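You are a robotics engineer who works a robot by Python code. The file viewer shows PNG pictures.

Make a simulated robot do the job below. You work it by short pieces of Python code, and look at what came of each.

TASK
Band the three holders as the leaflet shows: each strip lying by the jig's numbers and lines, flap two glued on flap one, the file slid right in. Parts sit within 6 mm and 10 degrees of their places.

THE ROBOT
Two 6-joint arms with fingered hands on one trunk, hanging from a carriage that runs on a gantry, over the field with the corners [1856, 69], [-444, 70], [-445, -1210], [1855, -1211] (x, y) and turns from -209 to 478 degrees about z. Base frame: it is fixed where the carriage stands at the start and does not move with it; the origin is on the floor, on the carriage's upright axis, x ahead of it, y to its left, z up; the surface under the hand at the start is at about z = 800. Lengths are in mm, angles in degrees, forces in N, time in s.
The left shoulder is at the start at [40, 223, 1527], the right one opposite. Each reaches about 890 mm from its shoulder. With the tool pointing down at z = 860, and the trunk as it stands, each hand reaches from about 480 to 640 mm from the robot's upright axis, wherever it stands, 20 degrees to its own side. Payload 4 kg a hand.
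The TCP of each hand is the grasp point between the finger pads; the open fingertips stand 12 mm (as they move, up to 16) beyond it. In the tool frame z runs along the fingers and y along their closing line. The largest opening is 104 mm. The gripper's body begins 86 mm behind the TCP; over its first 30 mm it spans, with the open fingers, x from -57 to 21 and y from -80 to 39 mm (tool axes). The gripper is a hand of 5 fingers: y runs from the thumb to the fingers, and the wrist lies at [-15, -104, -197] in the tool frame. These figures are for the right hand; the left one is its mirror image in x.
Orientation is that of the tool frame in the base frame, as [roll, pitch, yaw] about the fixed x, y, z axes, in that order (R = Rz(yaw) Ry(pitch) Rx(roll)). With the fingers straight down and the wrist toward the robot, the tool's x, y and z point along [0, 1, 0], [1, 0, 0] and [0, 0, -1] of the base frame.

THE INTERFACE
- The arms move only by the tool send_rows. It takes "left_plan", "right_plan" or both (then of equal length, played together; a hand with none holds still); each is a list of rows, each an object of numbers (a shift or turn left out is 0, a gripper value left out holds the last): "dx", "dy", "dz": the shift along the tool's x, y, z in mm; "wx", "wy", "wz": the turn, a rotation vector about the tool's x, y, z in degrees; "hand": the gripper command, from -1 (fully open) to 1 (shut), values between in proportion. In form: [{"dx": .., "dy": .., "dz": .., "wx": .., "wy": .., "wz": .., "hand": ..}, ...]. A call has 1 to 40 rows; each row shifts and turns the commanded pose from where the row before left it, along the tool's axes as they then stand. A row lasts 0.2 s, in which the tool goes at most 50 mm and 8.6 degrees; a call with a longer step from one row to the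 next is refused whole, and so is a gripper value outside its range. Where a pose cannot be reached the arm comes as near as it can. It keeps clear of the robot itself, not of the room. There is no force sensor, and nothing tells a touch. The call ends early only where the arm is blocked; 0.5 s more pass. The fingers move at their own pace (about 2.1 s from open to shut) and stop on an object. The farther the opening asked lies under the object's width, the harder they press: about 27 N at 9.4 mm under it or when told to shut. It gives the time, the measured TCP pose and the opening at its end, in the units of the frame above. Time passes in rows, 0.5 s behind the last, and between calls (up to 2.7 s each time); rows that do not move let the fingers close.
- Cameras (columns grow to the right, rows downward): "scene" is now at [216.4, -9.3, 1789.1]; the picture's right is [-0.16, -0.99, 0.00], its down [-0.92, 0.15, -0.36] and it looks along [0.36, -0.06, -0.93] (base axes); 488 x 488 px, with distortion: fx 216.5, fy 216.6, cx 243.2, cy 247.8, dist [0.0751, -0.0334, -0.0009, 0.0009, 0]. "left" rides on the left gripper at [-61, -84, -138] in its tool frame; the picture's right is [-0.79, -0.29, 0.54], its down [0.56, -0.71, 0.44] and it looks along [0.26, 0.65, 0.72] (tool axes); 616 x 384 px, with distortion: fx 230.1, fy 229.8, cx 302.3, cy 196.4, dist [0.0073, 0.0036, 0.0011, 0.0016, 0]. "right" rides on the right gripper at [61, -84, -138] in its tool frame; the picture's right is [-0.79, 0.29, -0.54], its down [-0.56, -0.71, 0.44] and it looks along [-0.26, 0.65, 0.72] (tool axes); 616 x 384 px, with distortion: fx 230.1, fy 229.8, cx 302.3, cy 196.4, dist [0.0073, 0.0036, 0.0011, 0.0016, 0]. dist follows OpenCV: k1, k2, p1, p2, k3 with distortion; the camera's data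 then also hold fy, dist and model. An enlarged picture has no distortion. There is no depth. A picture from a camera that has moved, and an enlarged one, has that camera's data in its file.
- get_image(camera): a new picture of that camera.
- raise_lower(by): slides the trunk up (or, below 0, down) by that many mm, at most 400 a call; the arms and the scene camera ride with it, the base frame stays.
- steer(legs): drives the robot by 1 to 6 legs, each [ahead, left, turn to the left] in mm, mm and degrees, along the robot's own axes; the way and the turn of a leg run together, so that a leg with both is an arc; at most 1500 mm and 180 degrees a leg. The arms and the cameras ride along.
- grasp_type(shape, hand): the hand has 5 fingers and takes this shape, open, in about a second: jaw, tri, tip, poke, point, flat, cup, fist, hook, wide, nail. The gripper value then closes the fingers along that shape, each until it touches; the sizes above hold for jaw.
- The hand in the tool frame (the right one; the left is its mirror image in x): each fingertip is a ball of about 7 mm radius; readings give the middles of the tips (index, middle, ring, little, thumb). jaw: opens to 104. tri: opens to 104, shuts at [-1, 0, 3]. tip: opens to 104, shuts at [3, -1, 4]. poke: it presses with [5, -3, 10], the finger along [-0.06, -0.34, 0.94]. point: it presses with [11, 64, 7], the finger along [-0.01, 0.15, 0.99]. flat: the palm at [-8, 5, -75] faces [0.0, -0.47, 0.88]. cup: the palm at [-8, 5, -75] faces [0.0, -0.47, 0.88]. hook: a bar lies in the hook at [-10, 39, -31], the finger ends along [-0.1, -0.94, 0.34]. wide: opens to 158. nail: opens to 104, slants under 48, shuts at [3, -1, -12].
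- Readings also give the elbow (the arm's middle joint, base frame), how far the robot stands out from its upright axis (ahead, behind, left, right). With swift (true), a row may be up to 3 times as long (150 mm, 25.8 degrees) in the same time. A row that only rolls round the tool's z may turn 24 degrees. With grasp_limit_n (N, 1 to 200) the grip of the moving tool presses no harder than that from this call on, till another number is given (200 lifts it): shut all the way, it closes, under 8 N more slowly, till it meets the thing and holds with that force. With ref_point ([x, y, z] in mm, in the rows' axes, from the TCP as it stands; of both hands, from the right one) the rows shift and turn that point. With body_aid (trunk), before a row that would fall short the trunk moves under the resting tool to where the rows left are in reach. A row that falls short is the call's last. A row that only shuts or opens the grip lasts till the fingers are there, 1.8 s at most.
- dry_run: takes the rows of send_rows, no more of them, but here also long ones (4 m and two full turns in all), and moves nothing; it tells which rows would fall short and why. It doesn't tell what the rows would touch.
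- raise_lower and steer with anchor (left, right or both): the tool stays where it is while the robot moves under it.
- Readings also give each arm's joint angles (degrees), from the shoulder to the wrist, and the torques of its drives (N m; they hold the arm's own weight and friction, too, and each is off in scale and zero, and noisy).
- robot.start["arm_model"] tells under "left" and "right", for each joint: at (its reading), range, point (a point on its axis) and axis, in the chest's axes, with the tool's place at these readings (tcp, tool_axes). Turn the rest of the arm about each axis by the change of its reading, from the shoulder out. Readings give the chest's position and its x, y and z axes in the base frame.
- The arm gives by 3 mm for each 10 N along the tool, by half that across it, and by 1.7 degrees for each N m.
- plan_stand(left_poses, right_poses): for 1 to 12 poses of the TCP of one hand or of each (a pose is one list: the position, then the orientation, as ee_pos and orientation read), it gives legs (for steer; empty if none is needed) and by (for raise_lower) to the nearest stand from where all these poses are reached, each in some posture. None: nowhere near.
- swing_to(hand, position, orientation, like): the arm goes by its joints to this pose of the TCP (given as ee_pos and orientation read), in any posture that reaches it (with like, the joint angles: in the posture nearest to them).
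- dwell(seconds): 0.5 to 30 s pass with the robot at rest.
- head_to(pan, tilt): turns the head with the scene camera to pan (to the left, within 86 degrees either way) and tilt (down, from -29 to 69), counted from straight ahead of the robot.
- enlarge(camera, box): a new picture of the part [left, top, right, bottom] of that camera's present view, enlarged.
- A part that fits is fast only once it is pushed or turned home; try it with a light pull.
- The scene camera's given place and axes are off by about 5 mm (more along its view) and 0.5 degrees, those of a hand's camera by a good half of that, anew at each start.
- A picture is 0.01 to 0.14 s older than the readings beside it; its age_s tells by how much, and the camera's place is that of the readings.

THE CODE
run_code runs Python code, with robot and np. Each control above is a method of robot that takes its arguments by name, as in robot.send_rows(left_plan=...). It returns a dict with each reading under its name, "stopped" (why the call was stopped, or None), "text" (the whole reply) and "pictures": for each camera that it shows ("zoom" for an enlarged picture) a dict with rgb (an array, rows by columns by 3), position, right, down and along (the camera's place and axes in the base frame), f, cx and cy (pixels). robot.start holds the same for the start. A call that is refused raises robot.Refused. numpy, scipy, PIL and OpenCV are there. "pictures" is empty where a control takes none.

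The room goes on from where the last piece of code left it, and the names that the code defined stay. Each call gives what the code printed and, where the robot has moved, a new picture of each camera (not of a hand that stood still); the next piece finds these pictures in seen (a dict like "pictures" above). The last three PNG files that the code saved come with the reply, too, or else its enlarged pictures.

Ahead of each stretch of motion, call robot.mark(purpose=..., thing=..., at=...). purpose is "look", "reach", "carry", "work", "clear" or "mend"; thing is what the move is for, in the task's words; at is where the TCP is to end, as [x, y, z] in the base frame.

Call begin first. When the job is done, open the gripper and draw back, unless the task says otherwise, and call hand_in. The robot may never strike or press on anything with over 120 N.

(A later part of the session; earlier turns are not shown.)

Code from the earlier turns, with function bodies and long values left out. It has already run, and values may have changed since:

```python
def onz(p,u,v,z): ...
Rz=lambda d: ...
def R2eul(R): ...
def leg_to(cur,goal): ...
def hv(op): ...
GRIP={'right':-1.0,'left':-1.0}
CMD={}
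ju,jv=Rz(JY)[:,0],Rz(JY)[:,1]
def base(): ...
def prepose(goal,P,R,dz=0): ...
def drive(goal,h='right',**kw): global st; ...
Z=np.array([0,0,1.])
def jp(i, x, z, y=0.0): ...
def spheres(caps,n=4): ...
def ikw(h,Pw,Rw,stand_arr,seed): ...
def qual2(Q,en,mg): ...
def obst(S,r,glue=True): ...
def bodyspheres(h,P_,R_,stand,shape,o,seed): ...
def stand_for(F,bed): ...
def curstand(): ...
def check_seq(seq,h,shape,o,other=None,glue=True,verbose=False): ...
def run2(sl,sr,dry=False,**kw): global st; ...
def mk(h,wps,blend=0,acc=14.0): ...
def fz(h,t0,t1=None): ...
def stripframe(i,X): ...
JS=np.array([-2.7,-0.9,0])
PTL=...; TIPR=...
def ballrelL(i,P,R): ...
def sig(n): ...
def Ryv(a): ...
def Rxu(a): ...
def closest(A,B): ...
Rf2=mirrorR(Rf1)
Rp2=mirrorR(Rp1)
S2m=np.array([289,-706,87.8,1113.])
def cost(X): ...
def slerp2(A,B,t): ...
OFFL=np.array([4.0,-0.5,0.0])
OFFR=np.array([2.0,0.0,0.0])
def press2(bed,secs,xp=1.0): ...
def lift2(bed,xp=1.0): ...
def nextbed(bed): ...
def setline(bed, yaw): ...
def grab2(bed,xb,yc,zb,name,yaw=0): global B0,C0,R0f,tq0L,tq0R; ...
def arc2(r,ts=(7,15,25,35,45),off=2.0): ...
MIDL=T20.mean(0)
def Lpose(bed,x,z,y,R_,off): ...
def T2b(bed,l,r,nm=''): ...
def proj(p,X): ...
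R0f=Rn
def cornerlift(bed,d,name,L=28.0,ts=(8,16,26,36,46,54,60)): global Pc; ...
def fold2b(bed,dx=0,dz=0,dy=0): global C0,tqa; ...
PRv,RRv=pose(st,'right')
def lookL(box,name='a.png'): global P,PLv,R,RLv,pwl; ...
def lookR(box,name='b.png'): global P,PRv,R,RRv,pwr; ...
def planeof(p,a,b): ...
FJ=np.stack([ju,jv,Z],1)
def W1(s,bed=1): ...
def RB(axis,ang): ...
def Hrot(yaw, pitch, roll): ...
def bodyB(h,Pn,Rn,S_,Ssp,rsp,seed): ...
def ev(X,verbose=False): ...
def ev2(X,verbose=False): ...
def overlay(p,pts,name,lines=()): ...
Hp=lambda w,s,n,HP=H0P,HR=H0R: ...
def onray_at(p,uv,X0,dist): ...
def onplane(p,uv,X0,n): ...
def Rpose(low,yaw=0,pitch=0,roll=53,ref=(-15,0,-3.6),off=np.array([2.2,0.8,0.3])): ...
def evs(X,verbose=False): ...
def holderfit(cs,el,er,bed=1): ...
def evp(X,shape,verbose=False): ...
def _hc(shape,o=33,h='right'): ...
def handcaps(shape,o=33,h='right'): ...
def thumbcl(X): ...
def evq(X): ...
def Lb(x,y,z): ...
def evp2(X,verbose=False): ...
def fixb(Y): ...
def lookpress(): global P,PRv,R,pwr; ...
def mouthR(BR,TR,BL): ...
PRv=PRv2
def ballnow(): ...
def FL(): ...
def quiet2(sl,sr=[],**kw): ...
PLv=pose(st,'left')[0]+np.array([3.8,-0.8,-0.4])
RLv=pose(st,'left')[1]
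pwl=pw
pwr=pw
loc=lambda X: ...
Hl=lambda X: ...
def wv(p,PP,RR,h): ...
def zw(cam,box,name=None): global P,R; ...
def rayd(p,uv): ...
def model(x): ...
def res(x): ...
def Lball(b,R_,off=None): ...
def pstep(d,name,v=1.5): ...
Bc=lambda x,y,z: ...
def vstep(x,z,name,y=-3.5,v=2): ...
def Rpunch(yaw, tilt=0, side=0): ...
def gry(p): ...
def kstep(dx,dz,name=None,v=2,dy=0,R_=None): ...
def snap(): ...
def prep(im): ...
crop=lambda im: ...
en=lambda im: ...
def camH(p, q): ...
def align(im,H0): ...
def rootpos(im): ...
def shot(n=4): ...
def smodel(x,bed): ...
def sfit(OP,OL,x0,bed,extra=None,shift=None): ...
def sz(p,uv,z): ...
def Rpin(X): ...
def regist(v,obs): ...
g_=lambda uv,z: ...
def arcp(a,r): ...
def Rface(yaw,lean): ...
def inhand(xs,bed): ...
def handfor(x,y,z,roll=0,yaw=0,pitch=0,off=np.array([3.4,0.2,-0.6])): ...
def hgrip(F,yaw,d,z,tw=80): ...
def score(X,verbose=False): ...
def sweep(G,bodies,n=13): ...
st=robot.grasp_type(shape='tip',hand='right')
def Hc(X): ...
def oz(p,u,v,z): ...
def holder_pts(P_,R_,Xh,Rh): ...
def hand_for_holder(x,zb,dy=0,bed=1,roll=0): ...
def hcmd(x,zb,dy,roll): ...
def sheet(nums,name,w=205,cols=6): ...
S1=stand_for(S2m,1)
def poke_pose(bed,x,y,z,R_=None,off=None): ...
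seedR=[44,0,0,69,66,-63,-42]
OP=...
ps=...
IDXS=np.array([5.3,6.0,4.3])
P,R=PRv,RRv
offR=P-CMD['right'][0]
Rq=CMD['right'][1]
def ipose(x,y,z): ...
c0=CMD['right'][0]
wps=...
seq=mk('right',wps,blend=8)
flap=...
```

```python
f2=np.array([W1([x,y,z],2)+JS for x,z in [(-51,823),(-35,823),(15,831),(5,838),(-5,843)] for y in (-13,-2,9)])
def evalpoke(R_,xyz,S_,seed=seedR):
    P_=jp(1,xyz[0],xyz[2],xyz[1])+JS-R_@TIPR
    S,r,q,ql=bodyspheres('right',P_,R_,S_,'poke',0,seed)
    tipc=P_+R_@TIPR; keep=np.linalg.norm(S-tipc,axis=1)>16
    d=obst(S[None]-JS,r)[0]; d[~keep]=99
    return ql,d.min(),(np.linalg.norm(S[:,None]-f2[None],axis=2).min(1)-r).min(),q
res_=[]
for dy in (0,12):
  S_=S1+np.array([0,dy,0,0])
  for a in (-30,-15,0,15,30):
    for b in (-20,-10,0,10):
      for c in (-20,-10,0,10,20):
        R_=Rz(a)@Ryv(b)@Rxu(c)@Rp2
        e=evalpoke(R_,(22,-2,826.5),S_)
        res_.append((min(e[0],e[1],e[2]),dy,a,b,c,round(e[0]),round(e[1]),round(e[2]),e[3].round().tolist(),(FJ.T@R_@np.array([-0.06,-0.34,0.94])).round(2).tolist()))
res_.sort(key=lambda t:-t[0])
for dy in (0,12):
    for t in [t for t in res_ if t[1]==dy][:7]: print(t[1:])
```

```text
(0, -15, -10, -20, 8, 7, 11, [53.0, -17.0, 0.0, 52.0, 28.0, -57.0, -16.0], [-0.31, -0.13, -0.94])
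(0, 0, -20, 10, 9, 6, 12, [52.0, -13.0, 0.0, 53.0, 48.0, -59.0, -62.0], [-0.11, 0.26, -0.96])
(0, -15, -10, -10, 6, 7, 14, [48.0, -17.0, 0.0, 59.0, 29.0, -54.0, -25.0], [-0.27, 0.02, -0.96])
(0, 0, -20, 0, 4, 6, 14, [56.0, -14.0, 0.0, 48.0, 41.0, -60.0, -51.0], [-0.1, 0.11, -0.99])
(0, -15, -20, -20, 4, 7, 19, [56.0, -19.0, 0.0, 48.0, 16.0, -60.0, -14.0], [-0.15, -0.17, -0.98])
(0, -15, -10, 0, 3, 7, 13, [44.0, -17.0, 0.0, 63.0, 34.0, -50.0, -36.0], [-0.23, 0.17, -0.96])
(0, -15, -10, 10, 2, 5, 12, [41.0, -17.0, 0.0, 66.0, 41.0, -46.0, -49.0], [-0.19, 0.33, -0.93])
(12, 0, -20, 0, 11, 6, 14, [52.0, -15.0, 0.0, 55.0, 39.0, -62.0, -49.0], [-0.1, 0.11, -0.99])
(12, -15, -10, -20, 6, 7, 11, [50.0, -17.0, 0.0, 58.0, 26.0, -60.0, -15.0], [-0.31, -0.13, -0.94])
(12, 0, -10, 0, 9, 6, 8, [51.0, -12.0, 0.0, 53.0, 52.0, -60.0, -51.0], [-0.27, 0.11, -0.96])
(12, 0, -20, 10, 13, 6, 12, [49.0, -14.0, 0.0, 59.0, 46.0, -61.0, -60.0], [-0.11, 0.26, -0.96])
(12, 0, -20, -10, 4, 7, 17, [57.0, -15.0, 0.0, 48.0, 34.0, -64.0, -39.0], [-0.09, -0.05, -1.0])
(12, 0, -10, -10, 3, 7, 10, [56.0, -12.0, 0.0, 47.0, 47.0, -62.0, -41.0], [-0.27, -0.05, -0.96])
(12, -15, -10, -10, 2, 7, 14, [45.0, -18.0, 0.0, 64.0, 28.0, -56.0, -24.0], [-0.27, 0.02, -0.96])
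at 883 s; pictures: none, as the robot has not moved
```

```python
S1b=S1+np.array([0,6,0,0]); Rsq=Rz(-4)@Ryv(-16)@Rxu(2)@Rp2
for xyz in [(33,-2,827),(20,-2,826.5),(10.5,-7,837),(14,-7,850)]: print(xyz,[np.round(v) for v in evalpoke(Rsq,xyz,S1b)])
def stands_along(G_,n=7):
    b0=base(); lg=leg_to(b0,G_); out=[]
    for t in np.linspace(0,1,n):
        th=np.radians(lg[2]*t); M=np.array([[np.sin(th),-(1-np.cos(th))],[1-np.cos(th),np.sin(th)]])/np.radians(lg[2]) if abs(lg[2])>1e-3 else np.eye(2)*t
        out.append(np.r_[np.array(b0[:2])+Rz(b0[2])[:2,:2]@M@np.array(lg[:2]),b0[2]+lg[2]*t,curstand()[3]])
    return out
SA=stands_along(S1b[:3])
for t in (0.3,0.5,0.7,0.85,1):
  for Pa in ([375,60,880],[385,40,885]):
    Ra=slerp2(Rq,Rsq,t); q=np.array(st['right_joint angles']); ql=[]
    for s_ in SA:
        Q,en,mg=ikw('right',np.array([Pa],float),Ra[None],s_[None],q); q=Q[0]; ql.append(round(qual2(Q,en,mg)[0]))
    print(t,Pa,ql,q.round())
```

```text
(33, -2, 827) [np.float64(13.0), np.float64(11.0), np.float64(13.0), array([ 50., -13.,   0.,  57.,  42., -59., -49.])]
(20, -2, 826.5) [np.float64(11.0), np.float64(6.0), np.float64(12.0), array([ 50., -15.,   0.,  57.,  41., -58., -48.])]
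(10.5, -7, 837) [np.float64(8.0), np.float64(16.0), np.float64(26.0), array([ 49., -16.,   0.,  60.,  39., -59., -46.])]
(14, -7, 850) [np.float64(8.0), np.float64(29.0), np.float64(37.0), array([ 49., -16.,   0.,  62.,  38., -61., -45.])]
0.3 [375, 60, 880] [-56, 18, 18, 13, 13, -21, -57] [ 82. -15.   0.  13.  38. -70. -64.]
0.3 [385, 40, 885] [-59, 10, 19, 12, 12, 3, -54] [ 74. -15.   0.  31.  35. -80. -59.]
0.5 [375, 60, 880] [-57, -76, -101, -120, -141, -163, -184] [ -58.  147.    0.   78.  164.  -47. -114.]
0.5 [385, 40, 885] [-62, -6, 32, 21, 19, 17, -12] [ 72. -14.   0.  32.  40. -73. -58.]
0.7 [375, 60, 880] [-60, -3, 34, 32, 29, 17, -10] [ 69. -14.   0.  34.  42. -65. -55.]
0.7 [385, 40, 885] [-64, -66, -48, -54, -83, -111, -139] [-64. 147.   0. 104. 128.  60.  18.]
0.85 [375, 60, 880] [-72, -19, -54, -60, -90, -119, -149] [-66. 147.   0. 107. 141.  68.  15.]
0.85 [385, 40, 885] [-74, -67, -48, -56, -85, -114, -144] [-65. 147.   0. 109. 139.  68.  15.]
1 [375, 60, 880] [-80, -60, -55, -63, -93, -123, -154] [-66. 147.   0. 112. 150.  78.  15.]
1 [385, 40, 885] [-82, -68, -49, -57, -88, -117, -149] [-66. 147.   0. 114. 149.  78.  14.]
at 883 s; pictures: none, as the robot has not moved
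```

```python
Rfl=Rz(1.5)@Rf2
PfL=jp(1,-50,845,-3)-OFFL-Rfl@PTL
seedL=[53,-16,0,54,-20,-70,45]
aL=bodyspheres('left',PfL+OFFL+JS,Rfl,S1b,'tip',30,seedL); print('left',aL[2].round(),round(aL[3]))
for xyz in [(20,-2,826.5),(10.5,-7,837),(12,-7,856)]:
    P_=jp(1,xyz[0],xyz[2],xyz[1])+JS-Rsq@TIPR; print(xyz,closest(aL,bodyspheres('right',P_,Rsq,S1b,'poke',0,seedR))[0])
# pre-poses
PrA=jp(1,62,900,-40)-Rsq@TIPR; PlA=PfL+np.array([-25,-35,62])
PrP,RrP=prepose(S1b[:3],PrA,Rsq); PlP,RlP=prepose(S1b[:3],PlA,Rfl)
print(PrP,PlP)
c0=CMD['right'][0]
sr=mk('right',[dict(p=c0+Z*30+jv*2,v=12,b=14),dict(p=[250,0,900],R=slerp2(Rq,RrP,0.2),v=48),dict(p=[60,-90,905],R=slerp2(Rq,RrP,0.65),v=48),dict(p=PrP,R=RrP,v=48)],blend=60)
sl=mk('left',[dict(p=PlP,R=RlP,g=hv(27.5),v=20,w=6)])
print(len(sl),len(sr))
Al=bodyspheres('left',PlP,RlP,curstand(),'tip',30,st['left_joint angles'])
o=check_seq(sr,'right','tip',38,other=Al[:2],verbose=True); o=check_seq(sl,'left','tip',30)
Ar=bodyspheres('right',PrP,RrP,curstand(),'poke',0,seedR)
print(sweep(S1b[:3],[Al,Ar]))
```

```text
left [ 48. -14.   0.  69. -10. -78.  34.] 12
(20, -2, 826.5) 57.7
(10.5, -7, 837) 45.4
(12, -7, 856) 47.1
[-223.01 -195.28  902.5 ] [-316.12 -317.2   909.05]
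14 19
[[ 357.   71.  840.   18.   68.   80.   93.  -79.  -48.   10.   -3.  468.]
 [ 357.   72.  851.   19.   69.   80.   94.  -80.  -47.    9.    7.  469.]
 [ 352.   69.  859.   19.   70.   81.   94.  -80.  -46.    8.   16.  469.]
 [ 335.   58.  867.   18.   71.   85.   96.  -78.  -43.    7.   23.  471.]
 [ 307.   38.  878.   16.   72.   91.   97.  -75.  -38.    6.   34.  473.]
 [ 270.   14.  891.   16.   70.   98.   96.  -73.  -32.    8.   49.  471.]
 [ 231.   -8.  899.   18.   66.  103.   93.  -74.  -27.   12.   52.  464.]
 [ 190.  -29.  902.   21.   59.  106.   88.  -76.  -24.   19.   57.  452.]
 [ 148.  -48.  903.   24.   51.  108.   82.  -78.  -21.   27.   67.  433.]
 [ 106.  -68.  904.   26.   42.  109.   77.  -80.  -20.   26.   67.  391.]
 [  64.  -87.  904.   28.   33.  109.   71.  -82.  -20.   26.   62.  350.]
 [  21. -104.  905.   31.   24.  108.   64.  -85.  -21.   23.   63.  310.]
 [ -23. -121.  904.   34.   15.  106.   57.  -87.  -24.   21.   76.  272.]
 [ -66. -137.  904.   36.    7.  102.   51.  -86.  -26.   22.   75.  236.]
 [-109. -153.  904.   38.    0.   97.   46.  -84.  -29.   24.   74.  203.]
 [-153. -169.  903.   40.   -5.   91.   42.  -81.  -32.   25.   75.  172.]
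 [-188. -182.  903.   43.   -9.   86.   40.  -78.  -35.   18.   78.  142.]
 [-212. -191.  903.   44.  -12.   82.   38.  -75.  -36.   14.   81.  123.]
 [-223. -195.  903.   45.  -13.   80.   38.  -73.  -37.   13.   83.  114.]]
min qual 6 obst -3 other 114
min qual 9 obst 148 other 999
[[215 167 123  96  93  85  81  81  81  58  64  67  67]
 [101  87  86  77  74  65  43  68  70  60  60  41  62]]
at 883 s; pictures: none, as the robot has not moved
```

```python
p=robot.get_image(camera='scene')['pictures']['scene']
print([onz(p,u,v,0).round() for u,v in [(0,308),(130,274),(264,236),(290,262)]])
print((Al[0][:,0]-Al[1]).min(),Al[0][np.argmin(Al[0][:,0]-Al[1])])
```

```text
[array([-1564., -1766.,     0.]), array([-1535.,  -888.,     0.]), array([-1537.,   448.,     0.]), array([-1079.,   474.,     0.])]
-382.282729829755 [-371.28 -372.22  965.75]
at 883 s; pictures: none, as the robot has not moved
```

```python
robot.mark(purpose='clear',thing='yellow holder',at=[float(v) for v in PrP.round()])
sr=mk('right',[dict(p=c0+Z*42+jv*2,v=14,b=14),dict(p=[250,0,903],R=slerp2(Rq,RrP,0.2),v=48),dict(p=[60,-90,905],R=slerp2(Rq,RrP,0.65),v=48),dict(p=PrP,R=RrP,v=48)],blend=60)
sl=[(CMD['left'][0],CMD['left'][1],GRIP['left'])]*(len(sr)-len(sl))+sl
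run2(sl,sr,grasp_limit_n=30)
robot.mark(purpose='reach',thing='blue strip',at=[float(v) for v in (W1([30,-2,830])+JS).round()])
st=robot.grasp_type(shape='poke',hand='right'); GRIP['right']=-1
drive(S1b[:3])
print(curstand(),CMD['left'][0],CMD['right'][0],st['right_opening'],st['right_fingertips'])
```

```text
left [-316.0, -317.8, 909.3] meas-cmd [ 0.1 -0.6  0.3] open 27.6 tq [20.45, -2.72, 0.12, 6.18, -0.69, 0.76, -0.1]
right [-223.6, -196.5, 904.9] meas-cmd [-0.6 -1.2  2.4] open 35.1 tq [17.23, -3.57, 0.37, 5.95, 0.22, 0.66, 0.18]
base [ 399.3 -687.1   86.9] None
[ 396.9 -685.4   86.9 1111.7] [280.3   1.4 908.7] [434.4  13.2 903.7] 0.0 [[4.3, 0.0, 3.1], [-10.2, -3.8, -47.2], [-26.4, -7.7, -54.8], [-41.8, -9.4, -61.6], [5.5, -2.8, -41.1]]
at 892 s; pictures: scene, right, left
```

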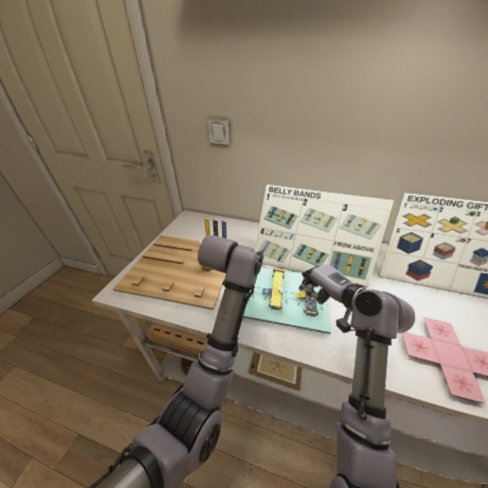

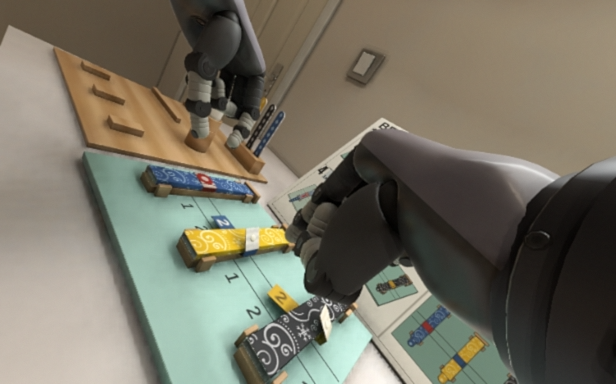

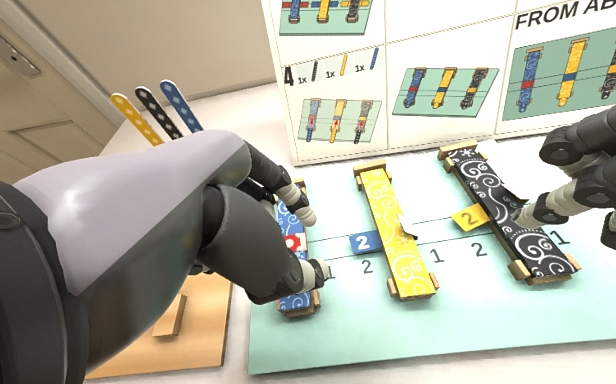

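```python
lookL([340,180,540,280],'a.png'); lookR([195,200,355,360],'b.png')
```

```text
vis [284.05   2.99 909.34] [-177.01   20.73 -161.  ] n 4 rms 0.04 read [280.51   2.55 908.82] vis-cmd [3.75 1.59 0.64]
vis [435.07  13.54 903.61] [ 147.83   -3.96 -131.29] n 3 rms 0.03 read [432.91  12.27 903.16] vis-cmd [ 0.67  0.34 -0.09]
at 892 s; pictures: a.png, b.png
```

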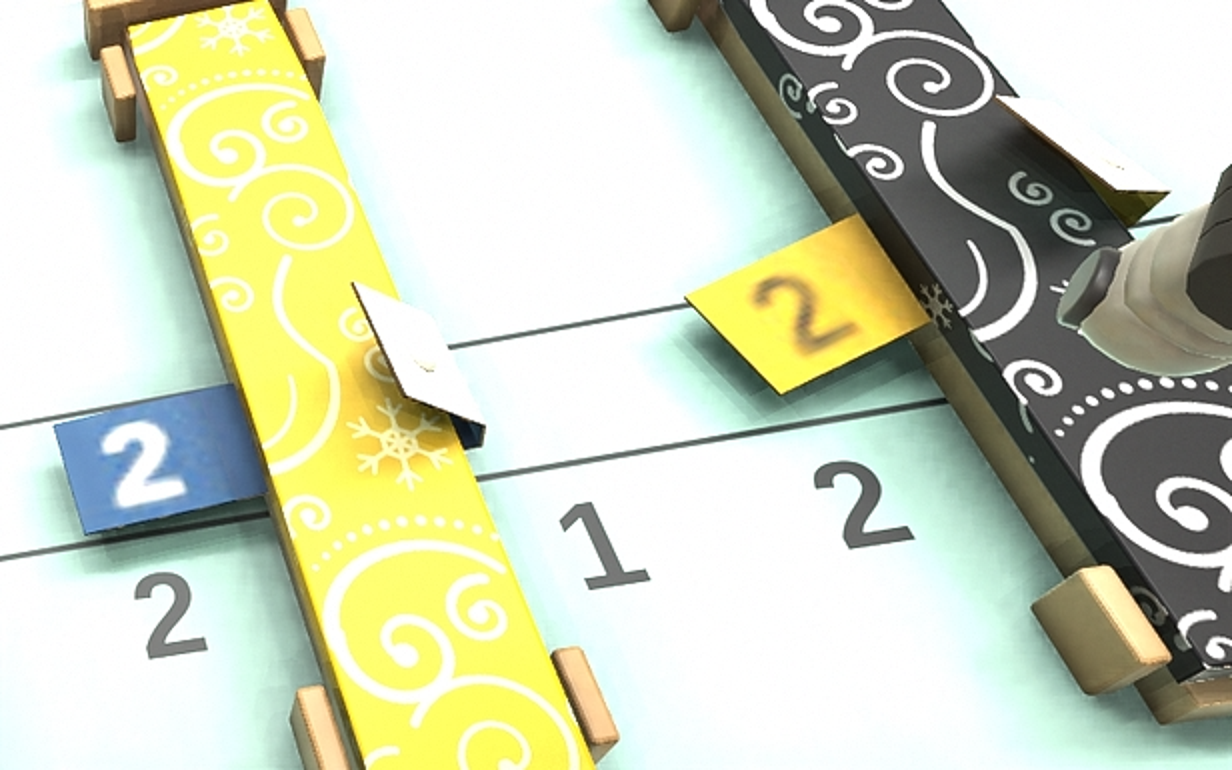

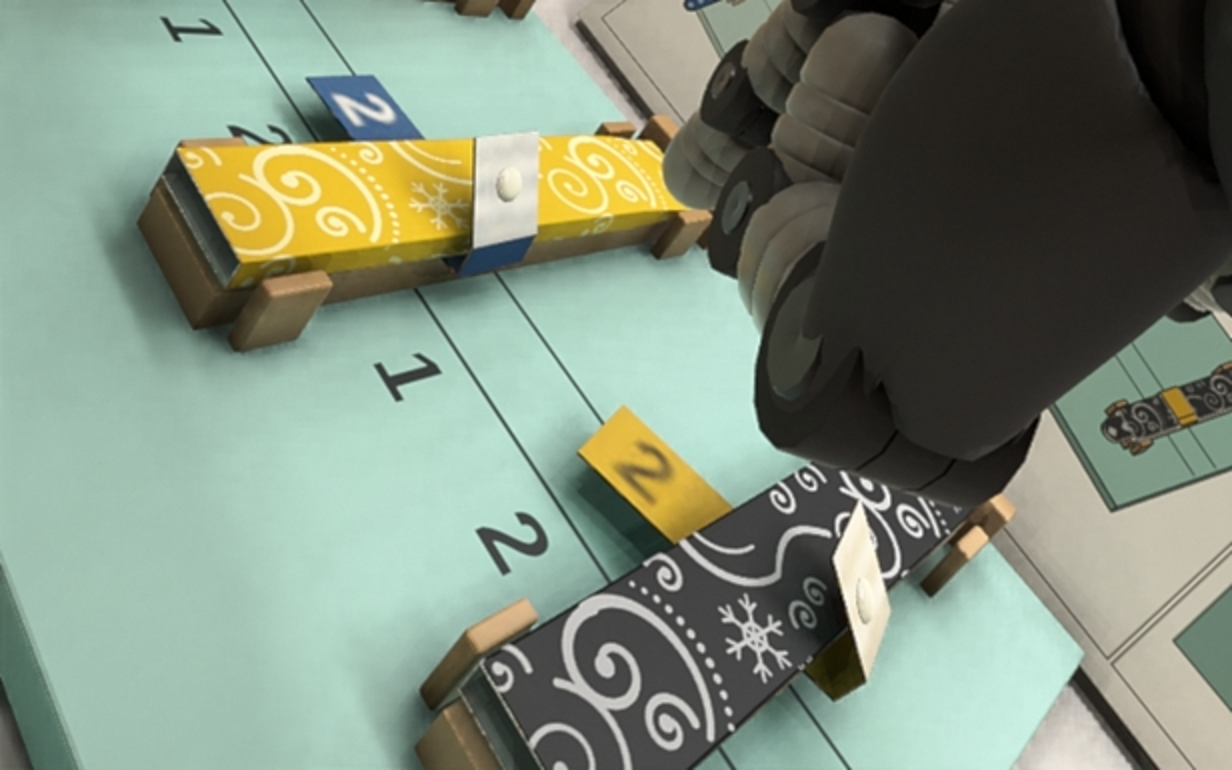

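```python
print('bed1')
for nm,l,r in [('Ef',(86,534),(307,77)),('Er',(54,425),(374,75)),('Tf',(404,397),(476,139)),('Tr',(352,282),(538,133)),('Bf',(486,424),(474,248)),('Af',(481,447),(457,275))]: T2b(1,l,r,nm)
print('bed2')
for nm,l,r in [('Ef',(781,393),(578,451)),('Er',(685,296),(624,405)),('Tf',(1113,189),(832,558)),('Tr',(995,94),(862,502)),('Bf',(1170,192),(866,681)),('Af',(1129,226),(834,701))]: T2b(2,l,r,nm)
```

```text
bed1
Ef [-45.9 -15.2 822.8] [0.06, 0.06]
Er [-47.    5.6 822.8] [0.05, 0.05]
Tf [  4.3 -12.2 848.9] [0.26, 0.26]
Tr [  3.3   8.8 848.8] [0.04, 0.04]
Bf [ 19.8 -11.4 831. ] [0.02, 0.02]
Af [ 20.3 -11.8 823.2] [0.16, 0.16]
bed2
Ef [-42.4 -11.2 822.8] [0.04, 0.04]
Er [-48.1   8.9 822.6] [0.14, 0.14]
Tf [  4.8   2.8 845.1] [0.09, 0.09]
Tr [ -0.2  23.4 844.8] [0.12, 0.12]
Bf [ 23.1   7.8 830.9] [0.15, 0.15]
Af [ 21.5   7.7 822.2] [0.45, 0.45]
at 892 s; pictures: none, as the robot has not moved
```

```python
offR=np.array([1.5,0.6,-0.2]); offL=np.array([3.8,1.0,0.3]); TIPR=np.array([4.7,-0.3,3.0])
def rp(x,y,z,R_=None,bed=1):
    R_=Rsq if R_ is None else R_
    return W1([x,y,z],bed)-R_@TIPR-offR
robot.mark(purpose='mend',thing='blue strip',at=[float(v) for v in rp(20,-1.5,827).round()])
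sr=mk('right',[dict(p=rp(33,-4,850),R=Rsq,v=22,g=1.0,b=12),dict(p=rp(30.5,-1.5,827.3),v=9)],blend=12)
PfL=Lpose(1,-53,842,-2,Rfl,offL)
sl=mk('left',[dict(p=PfL+Z*14,R=Rfl,g=hv(29),v=20,b=8),dict(p=PfL,v=9)],blend=8)
check_seq(sr,'right','poke',0); check_seq(sl,'left','tip',30)
quiet2(sl,sr)
lookL([290,190,430,290],'a.png'); lookR([250,170,350,270],'b.png')
print('idx',stripframe(1,PRv+RRv@np.array(st['right_fingertips'][0])),ballrelL(1,PLv,RLv))
```

```text
min qual 11 obst -5 other 999
min qual 13 obst 12 other 999
vis [303.1   37.37 844.27] [-176.87   20.77 -159.96] n 3 rms 0.03 read [300.36  37.86 844.32] vis-cmd [2.6  0.51 0.94]
vis [395.28  49.37 830.21] [ 147.53   -3.89 -130.52] n 3 rms 0.02 read [393.37  48.82 828.24] vis-cmd [0.49 0.64 0.34]
idx [ 29.58  -0.86 827.89] [[-55.88  20.05 841.38]
 [-52.73 -22.97 843.05]]
at 894 s; pictures: scene, right, left, a.png, b.png
```

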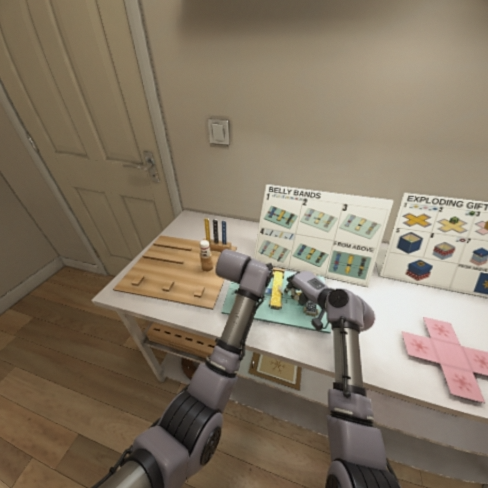

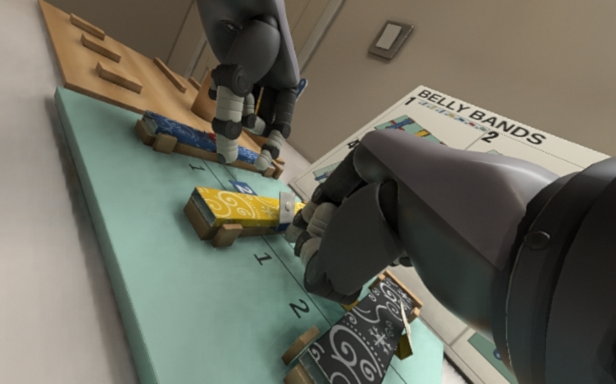

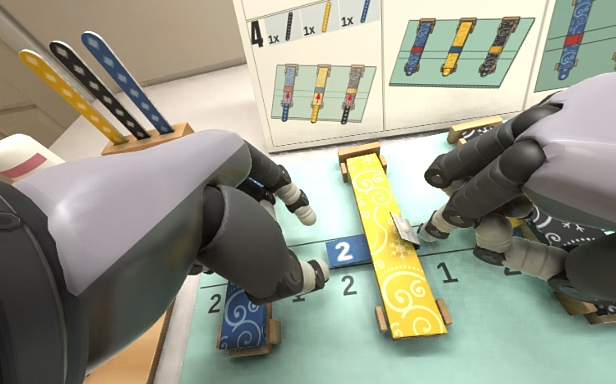

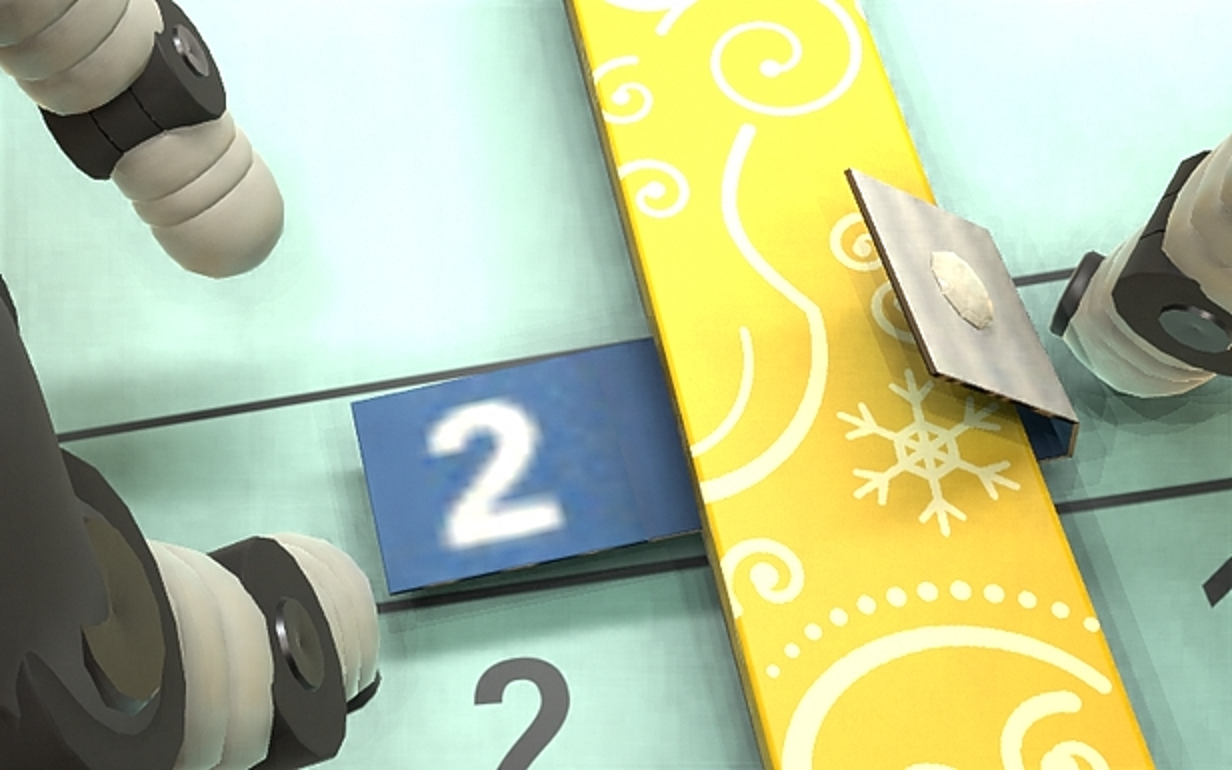

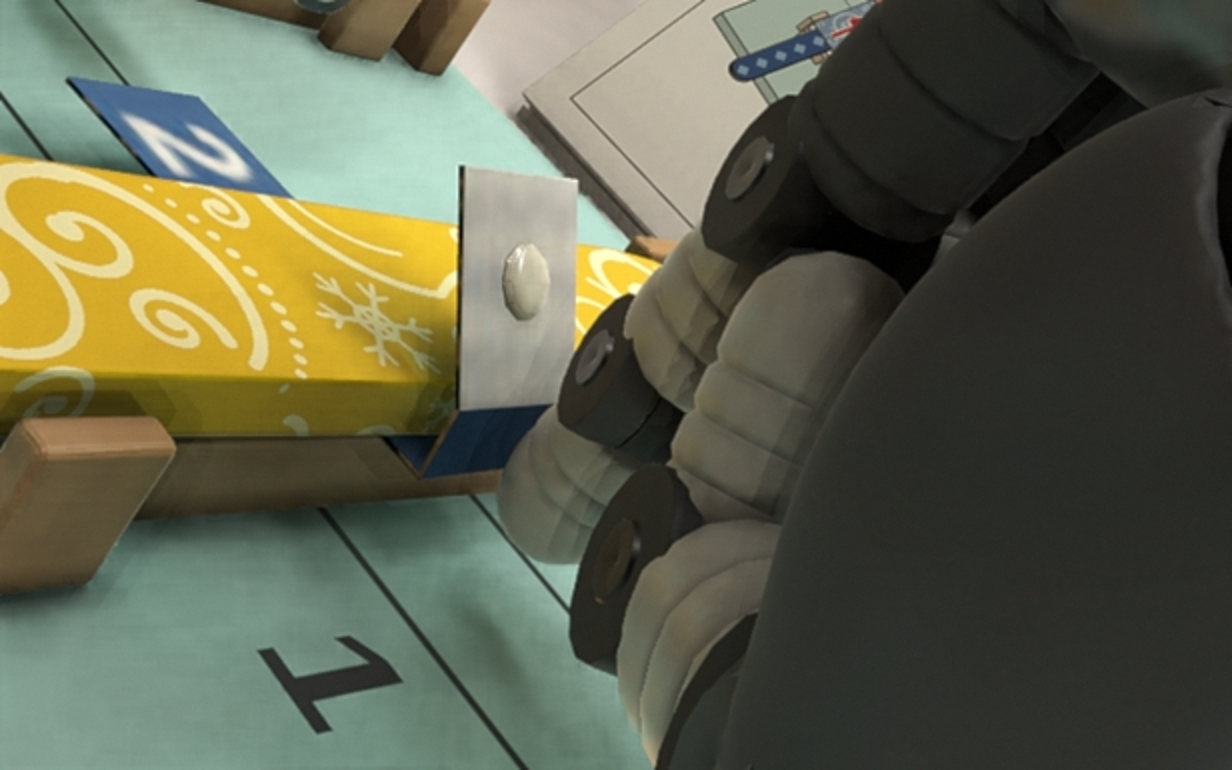

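```python
tq0R=list(st['right_joint torques']); tq0L=list(st['left_joint torques'])
c=CMD['right'][0]
quiet2([],mk('right',[dict(p=c-ju*2.5-Z*1.3-jv*0.7,v=2),dict(p=c-ju*9-Z*1.4-jv*0.7,v=1.6)]))
lookL([330,200,440,280],'a.png'); lookR([250,170,330,260],'b.png')
print('idx',stripframe(1,PRv+RRv@np.array(st['right_fingertips'][0])),np.array(st['right_joint torques'])-tq0R)
```

```text
vis [303.59  37.59 844.45] [-176.87   20.78 -160.  ] n 3 rms 0.03 read [300.93  37.91 844.43] vis-cmd [3.09 0.73 1.12]
vis [386.77  46.88 828.  ] [ 147.6    -3.86 -130.64] n 3 rms 0.03 read [383.05  46.56 828.34] vis-cmd [ 0.87 -0.29 -0.47]
idx [ 20.65  -3.67 824.95] [-0.66 -2.17  0.07 -0.75  0.14 -0.21  0.03]
at 895 s; pictures: scene, right, a.png, b.png
```

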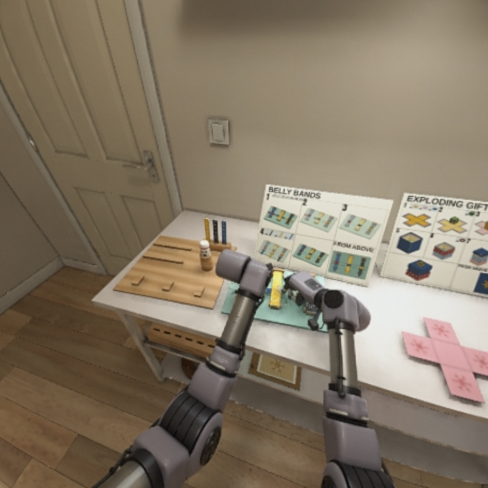

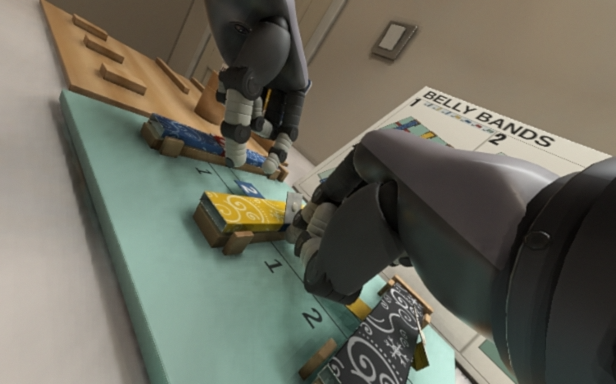

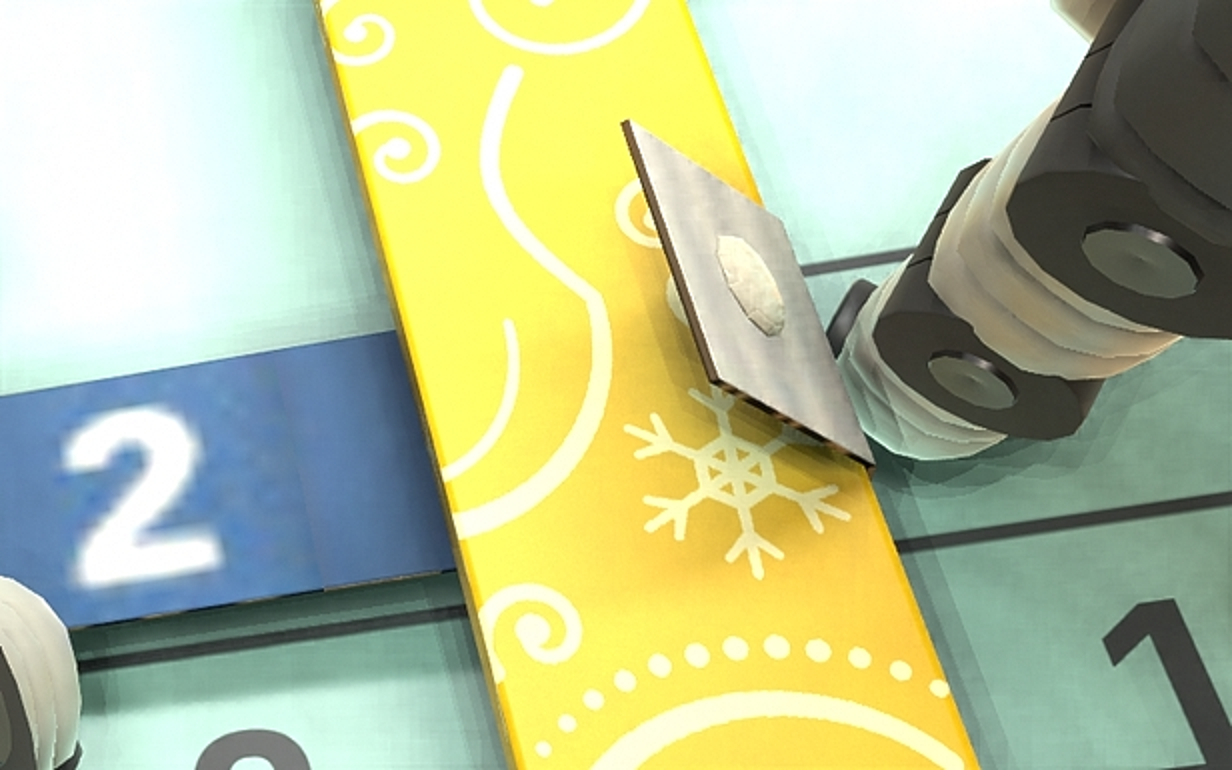

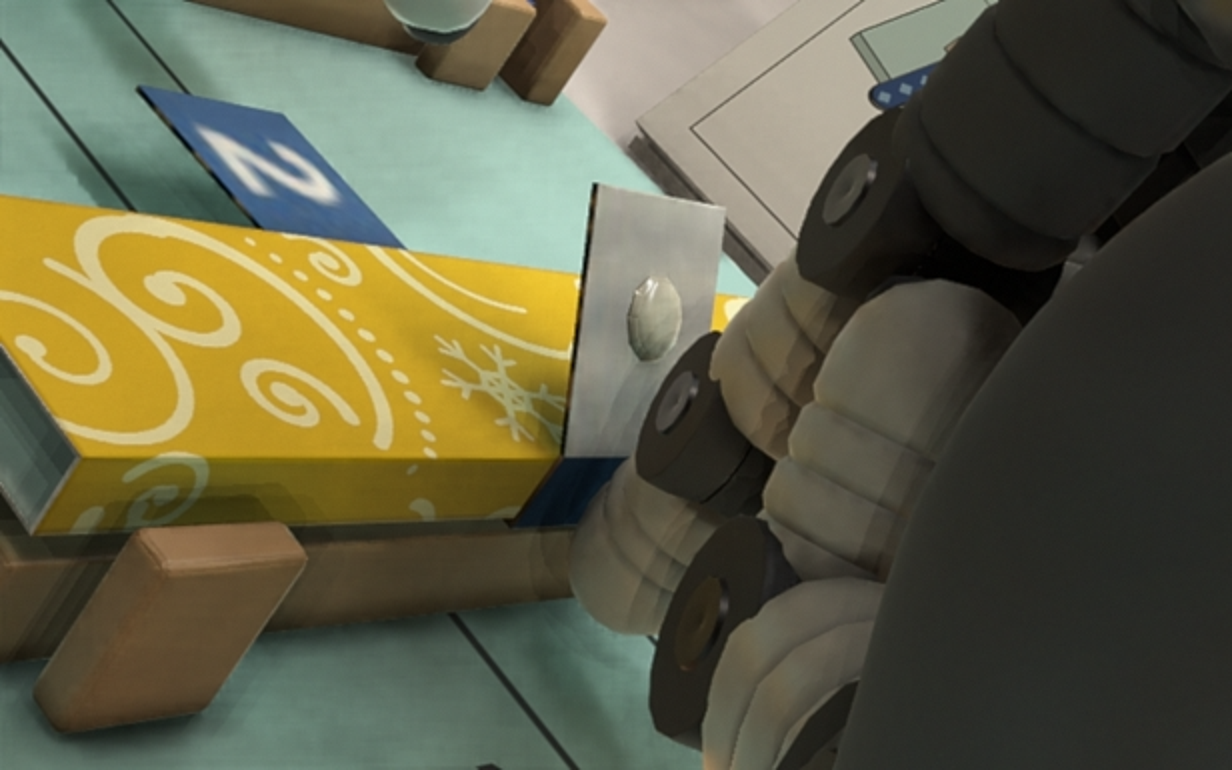

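```python
OP=[(pwr,(597,183),'Tf'),(pwr,(725,207),'Tr'),(pwr,(563,456),'Bf'),(pwr,(513,526),'Af'),(pwr,(139,87),'Ef'),(pwr,(284,114),'Er'),(pwl,(716,380),'Tf'),(pwl,(626,121),'Tr'),(pwl,(876,465),'Bf'),(pwl,(779,218),'Br'),(pwl,(324,588),'B1f')]
xs,ps=sfit(OP,[],[0,-1.7,822.5,1,0,0,92,38,1,0],1,extra=lambda p:[(stripframe(1,p[k])[2]-822.4)*0.5 for k in ('Af','Ar','A1f','A1r')],shift=pwr)
# holder edges
for uv in [(318,0),(520,768),(688,0),(976,768)]: print(stripframe(1,onz(pwl,uv[0]/2,uv[1]/2,830.2)).round(1))
```

```text
[ -2.5  -2.5 822.4   0.3   0.    0.1  84.   40.2   1.7  -2.6   0.   -0.4  -0.1] rms 0.07
{'Af': [13.1, -12.9, 822.4], 'Ar': [13.0, 8.1, 822.4], 'Bf': [14.0, -12.9, 831.2], 'Br': [13.9, 8.1, 831.2], 'Tf': [0.5, -13.0, 851.0], 'Tr': [0.4, 8.0, 851.0], 'A1f': [-17.9, -13.1, 822.4], 'A1r': [-18.0, 7.9, 822.4], 'B1f': [-26.7, -13.1, 822.6], 'B1r': [-26.8, 7.9, 822.7], 'Ef': [-53.0, -13.2, 822.2], 'Er': [-53.1, 7.8, 822.2]}
[-16.8  37.1 830.2]
[-16.3 -30.7 830.2]
[ 13.5  30.3 830.2]
[ 13.4 -34.7 830.2]
at 895 s; pictures: none, as the robot has not moved
```

```python
cur=stripframe(1,PRv+RRv@np.array(st['right_fingertips'][0])); c=CMD['right'][0]
def rq(x,y,z): return c+ju*(x-cur[0])+jv*(y-cur[1])+Z*(z-cur[2])
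robot.mark(purpose='work',thing='flap one of the blue strip',at=[float(v) for v in rq(5,-9,837).round()])
quiet2([],mk('right',[dict(p=rq(25.5,-4,826.5),v=3,b=2),dict(p=rq(25,-7,840),v=5,b=5),dict(p=rq(18,-8.7,844.5),v=4)],blend=3))
lookL([330,190,440,280],'a.png'); lookR([250,170,330,260],'b.png')
cur=stripframe(1,PRv+RRv@np.array(st['right_fingertips'][0])); print('idx',cur)
```

```text
vis [303.04  37.33 844.38] [-176.87   20.77 -159.99] n 3 rms 0.03 read [300.39  37.79 844.33] vis-cmd [2.55 0.46 1.05]
vis [385.32  41.95 847.77] [ 147.58   -3.84 -130.59] n 3 rms 0.02 read [383.02  40.13 847.11] vis-cmd [ 1.59  0.02 -0.26]
idx [ 18.75  -8.46 844.72]
at 897 s; pictures: scene, right, a.png, b.png
```

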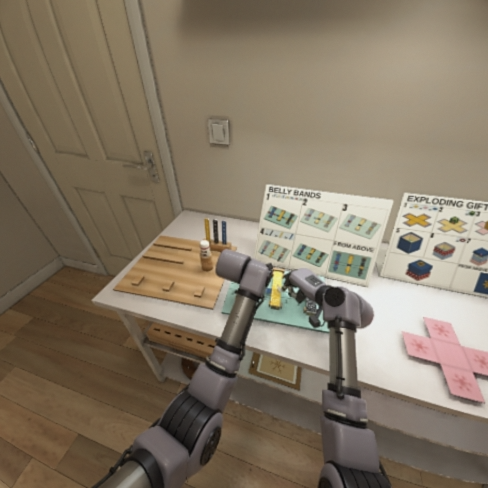

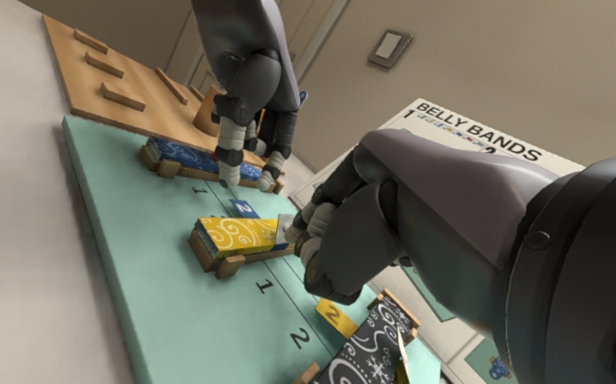

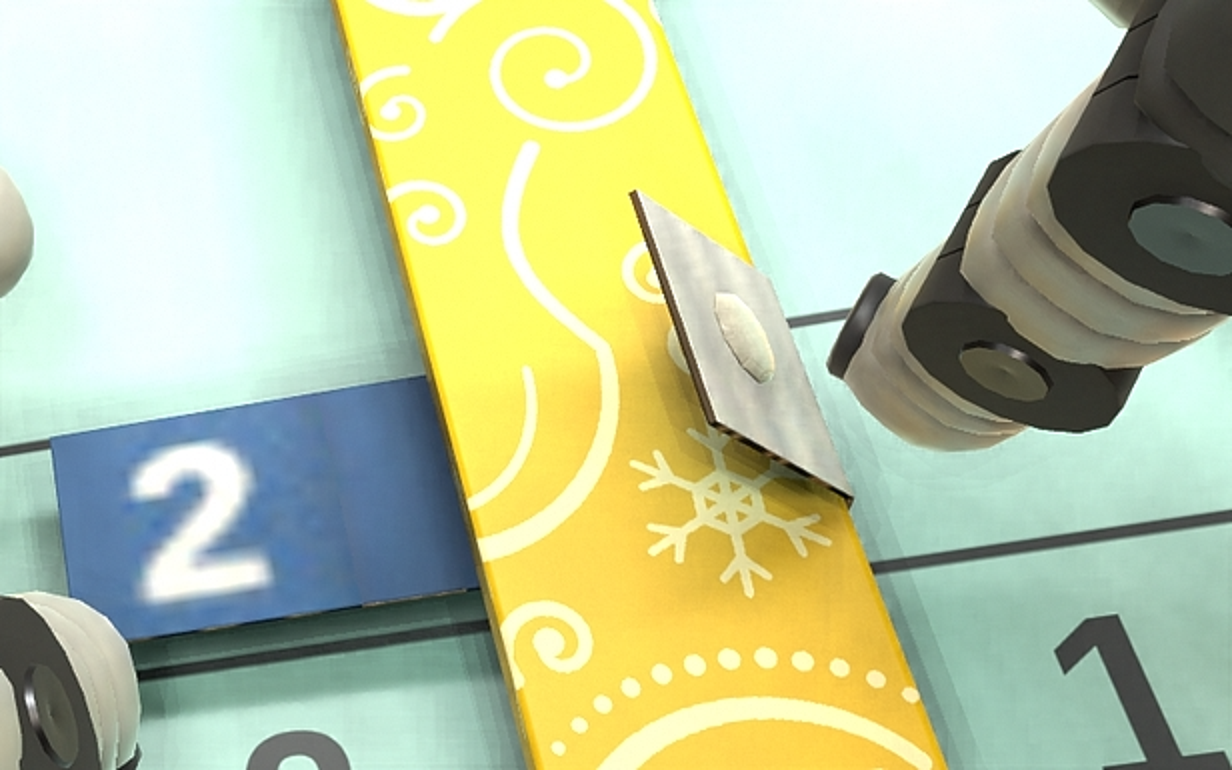

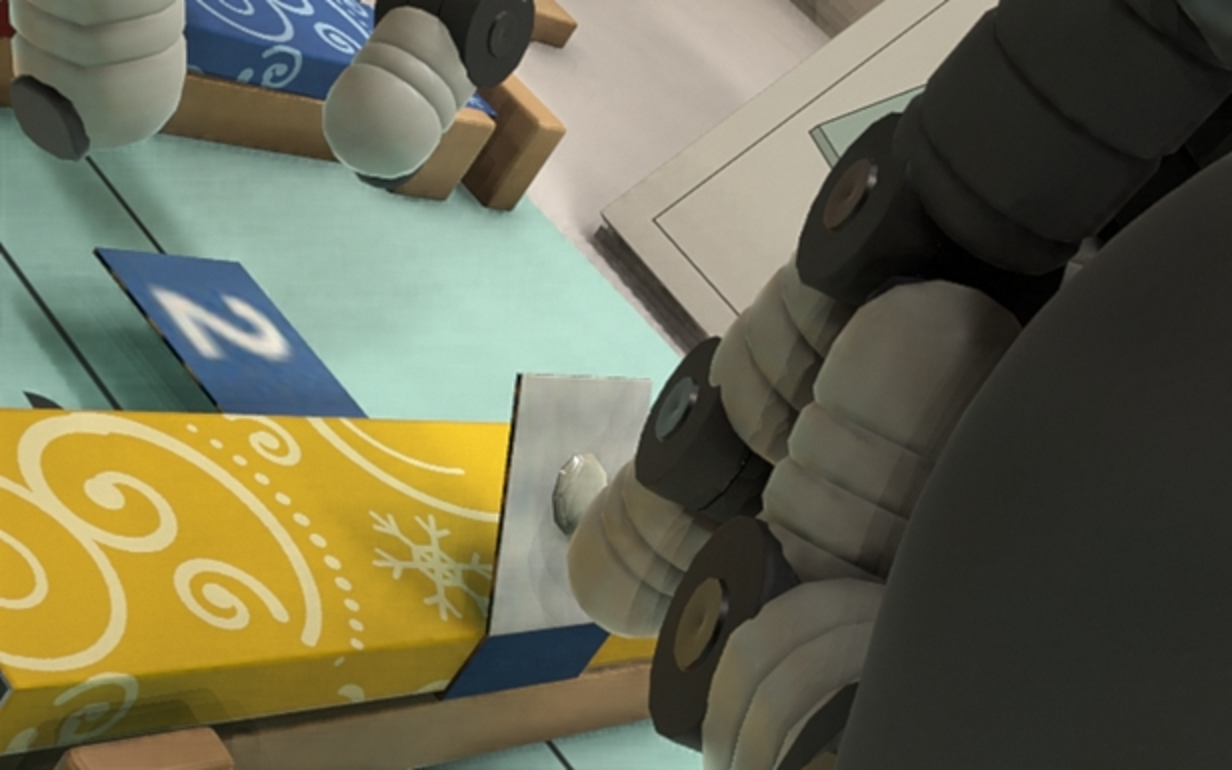

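```python
c=CMD['right'][0]; tq0R=list(st['right_joint torques'])
quiet2([],mk('right',[dict(p=rq(13.4,-9.5,843),v=3),dict(p=rq(8.8,-9.5,841.3),v=2.5),dict(p=rq(6,-9.5,838.6),v=2),dict(p=rq(5.5,-9.5,836.8),v=1.5)],blend=1.5))
lookL([330,200,440,280],'a.png'); lookR([250,170,330,260],'b.png')
print('idx',stripframe(1,PRv+RRv@np.array(st['right_fingertips'][0])),fz('right',tq0R)[1])
```

```text
vis [303.23  37.28 844.56] [-176.86   20.8  -160.01] n 2 rms 0.02 read [300.49  37.79 844.43] vis-cmd [2.73 0.42 1.23]
vis [372.15  39.09 841.44] [ 147.55   -3.84 -130.58] n 3 rms 0.02 read [368.68  38.27 840.52] vis-cmd [ 1.51 -0.54  1.33]
idx [  5.36 -10.05 838.39] [ 1.2 -2.   nan  0.3  0.3 -1.3  nan]
at 899 s; pictures: scene, right, a.png, b.png
```

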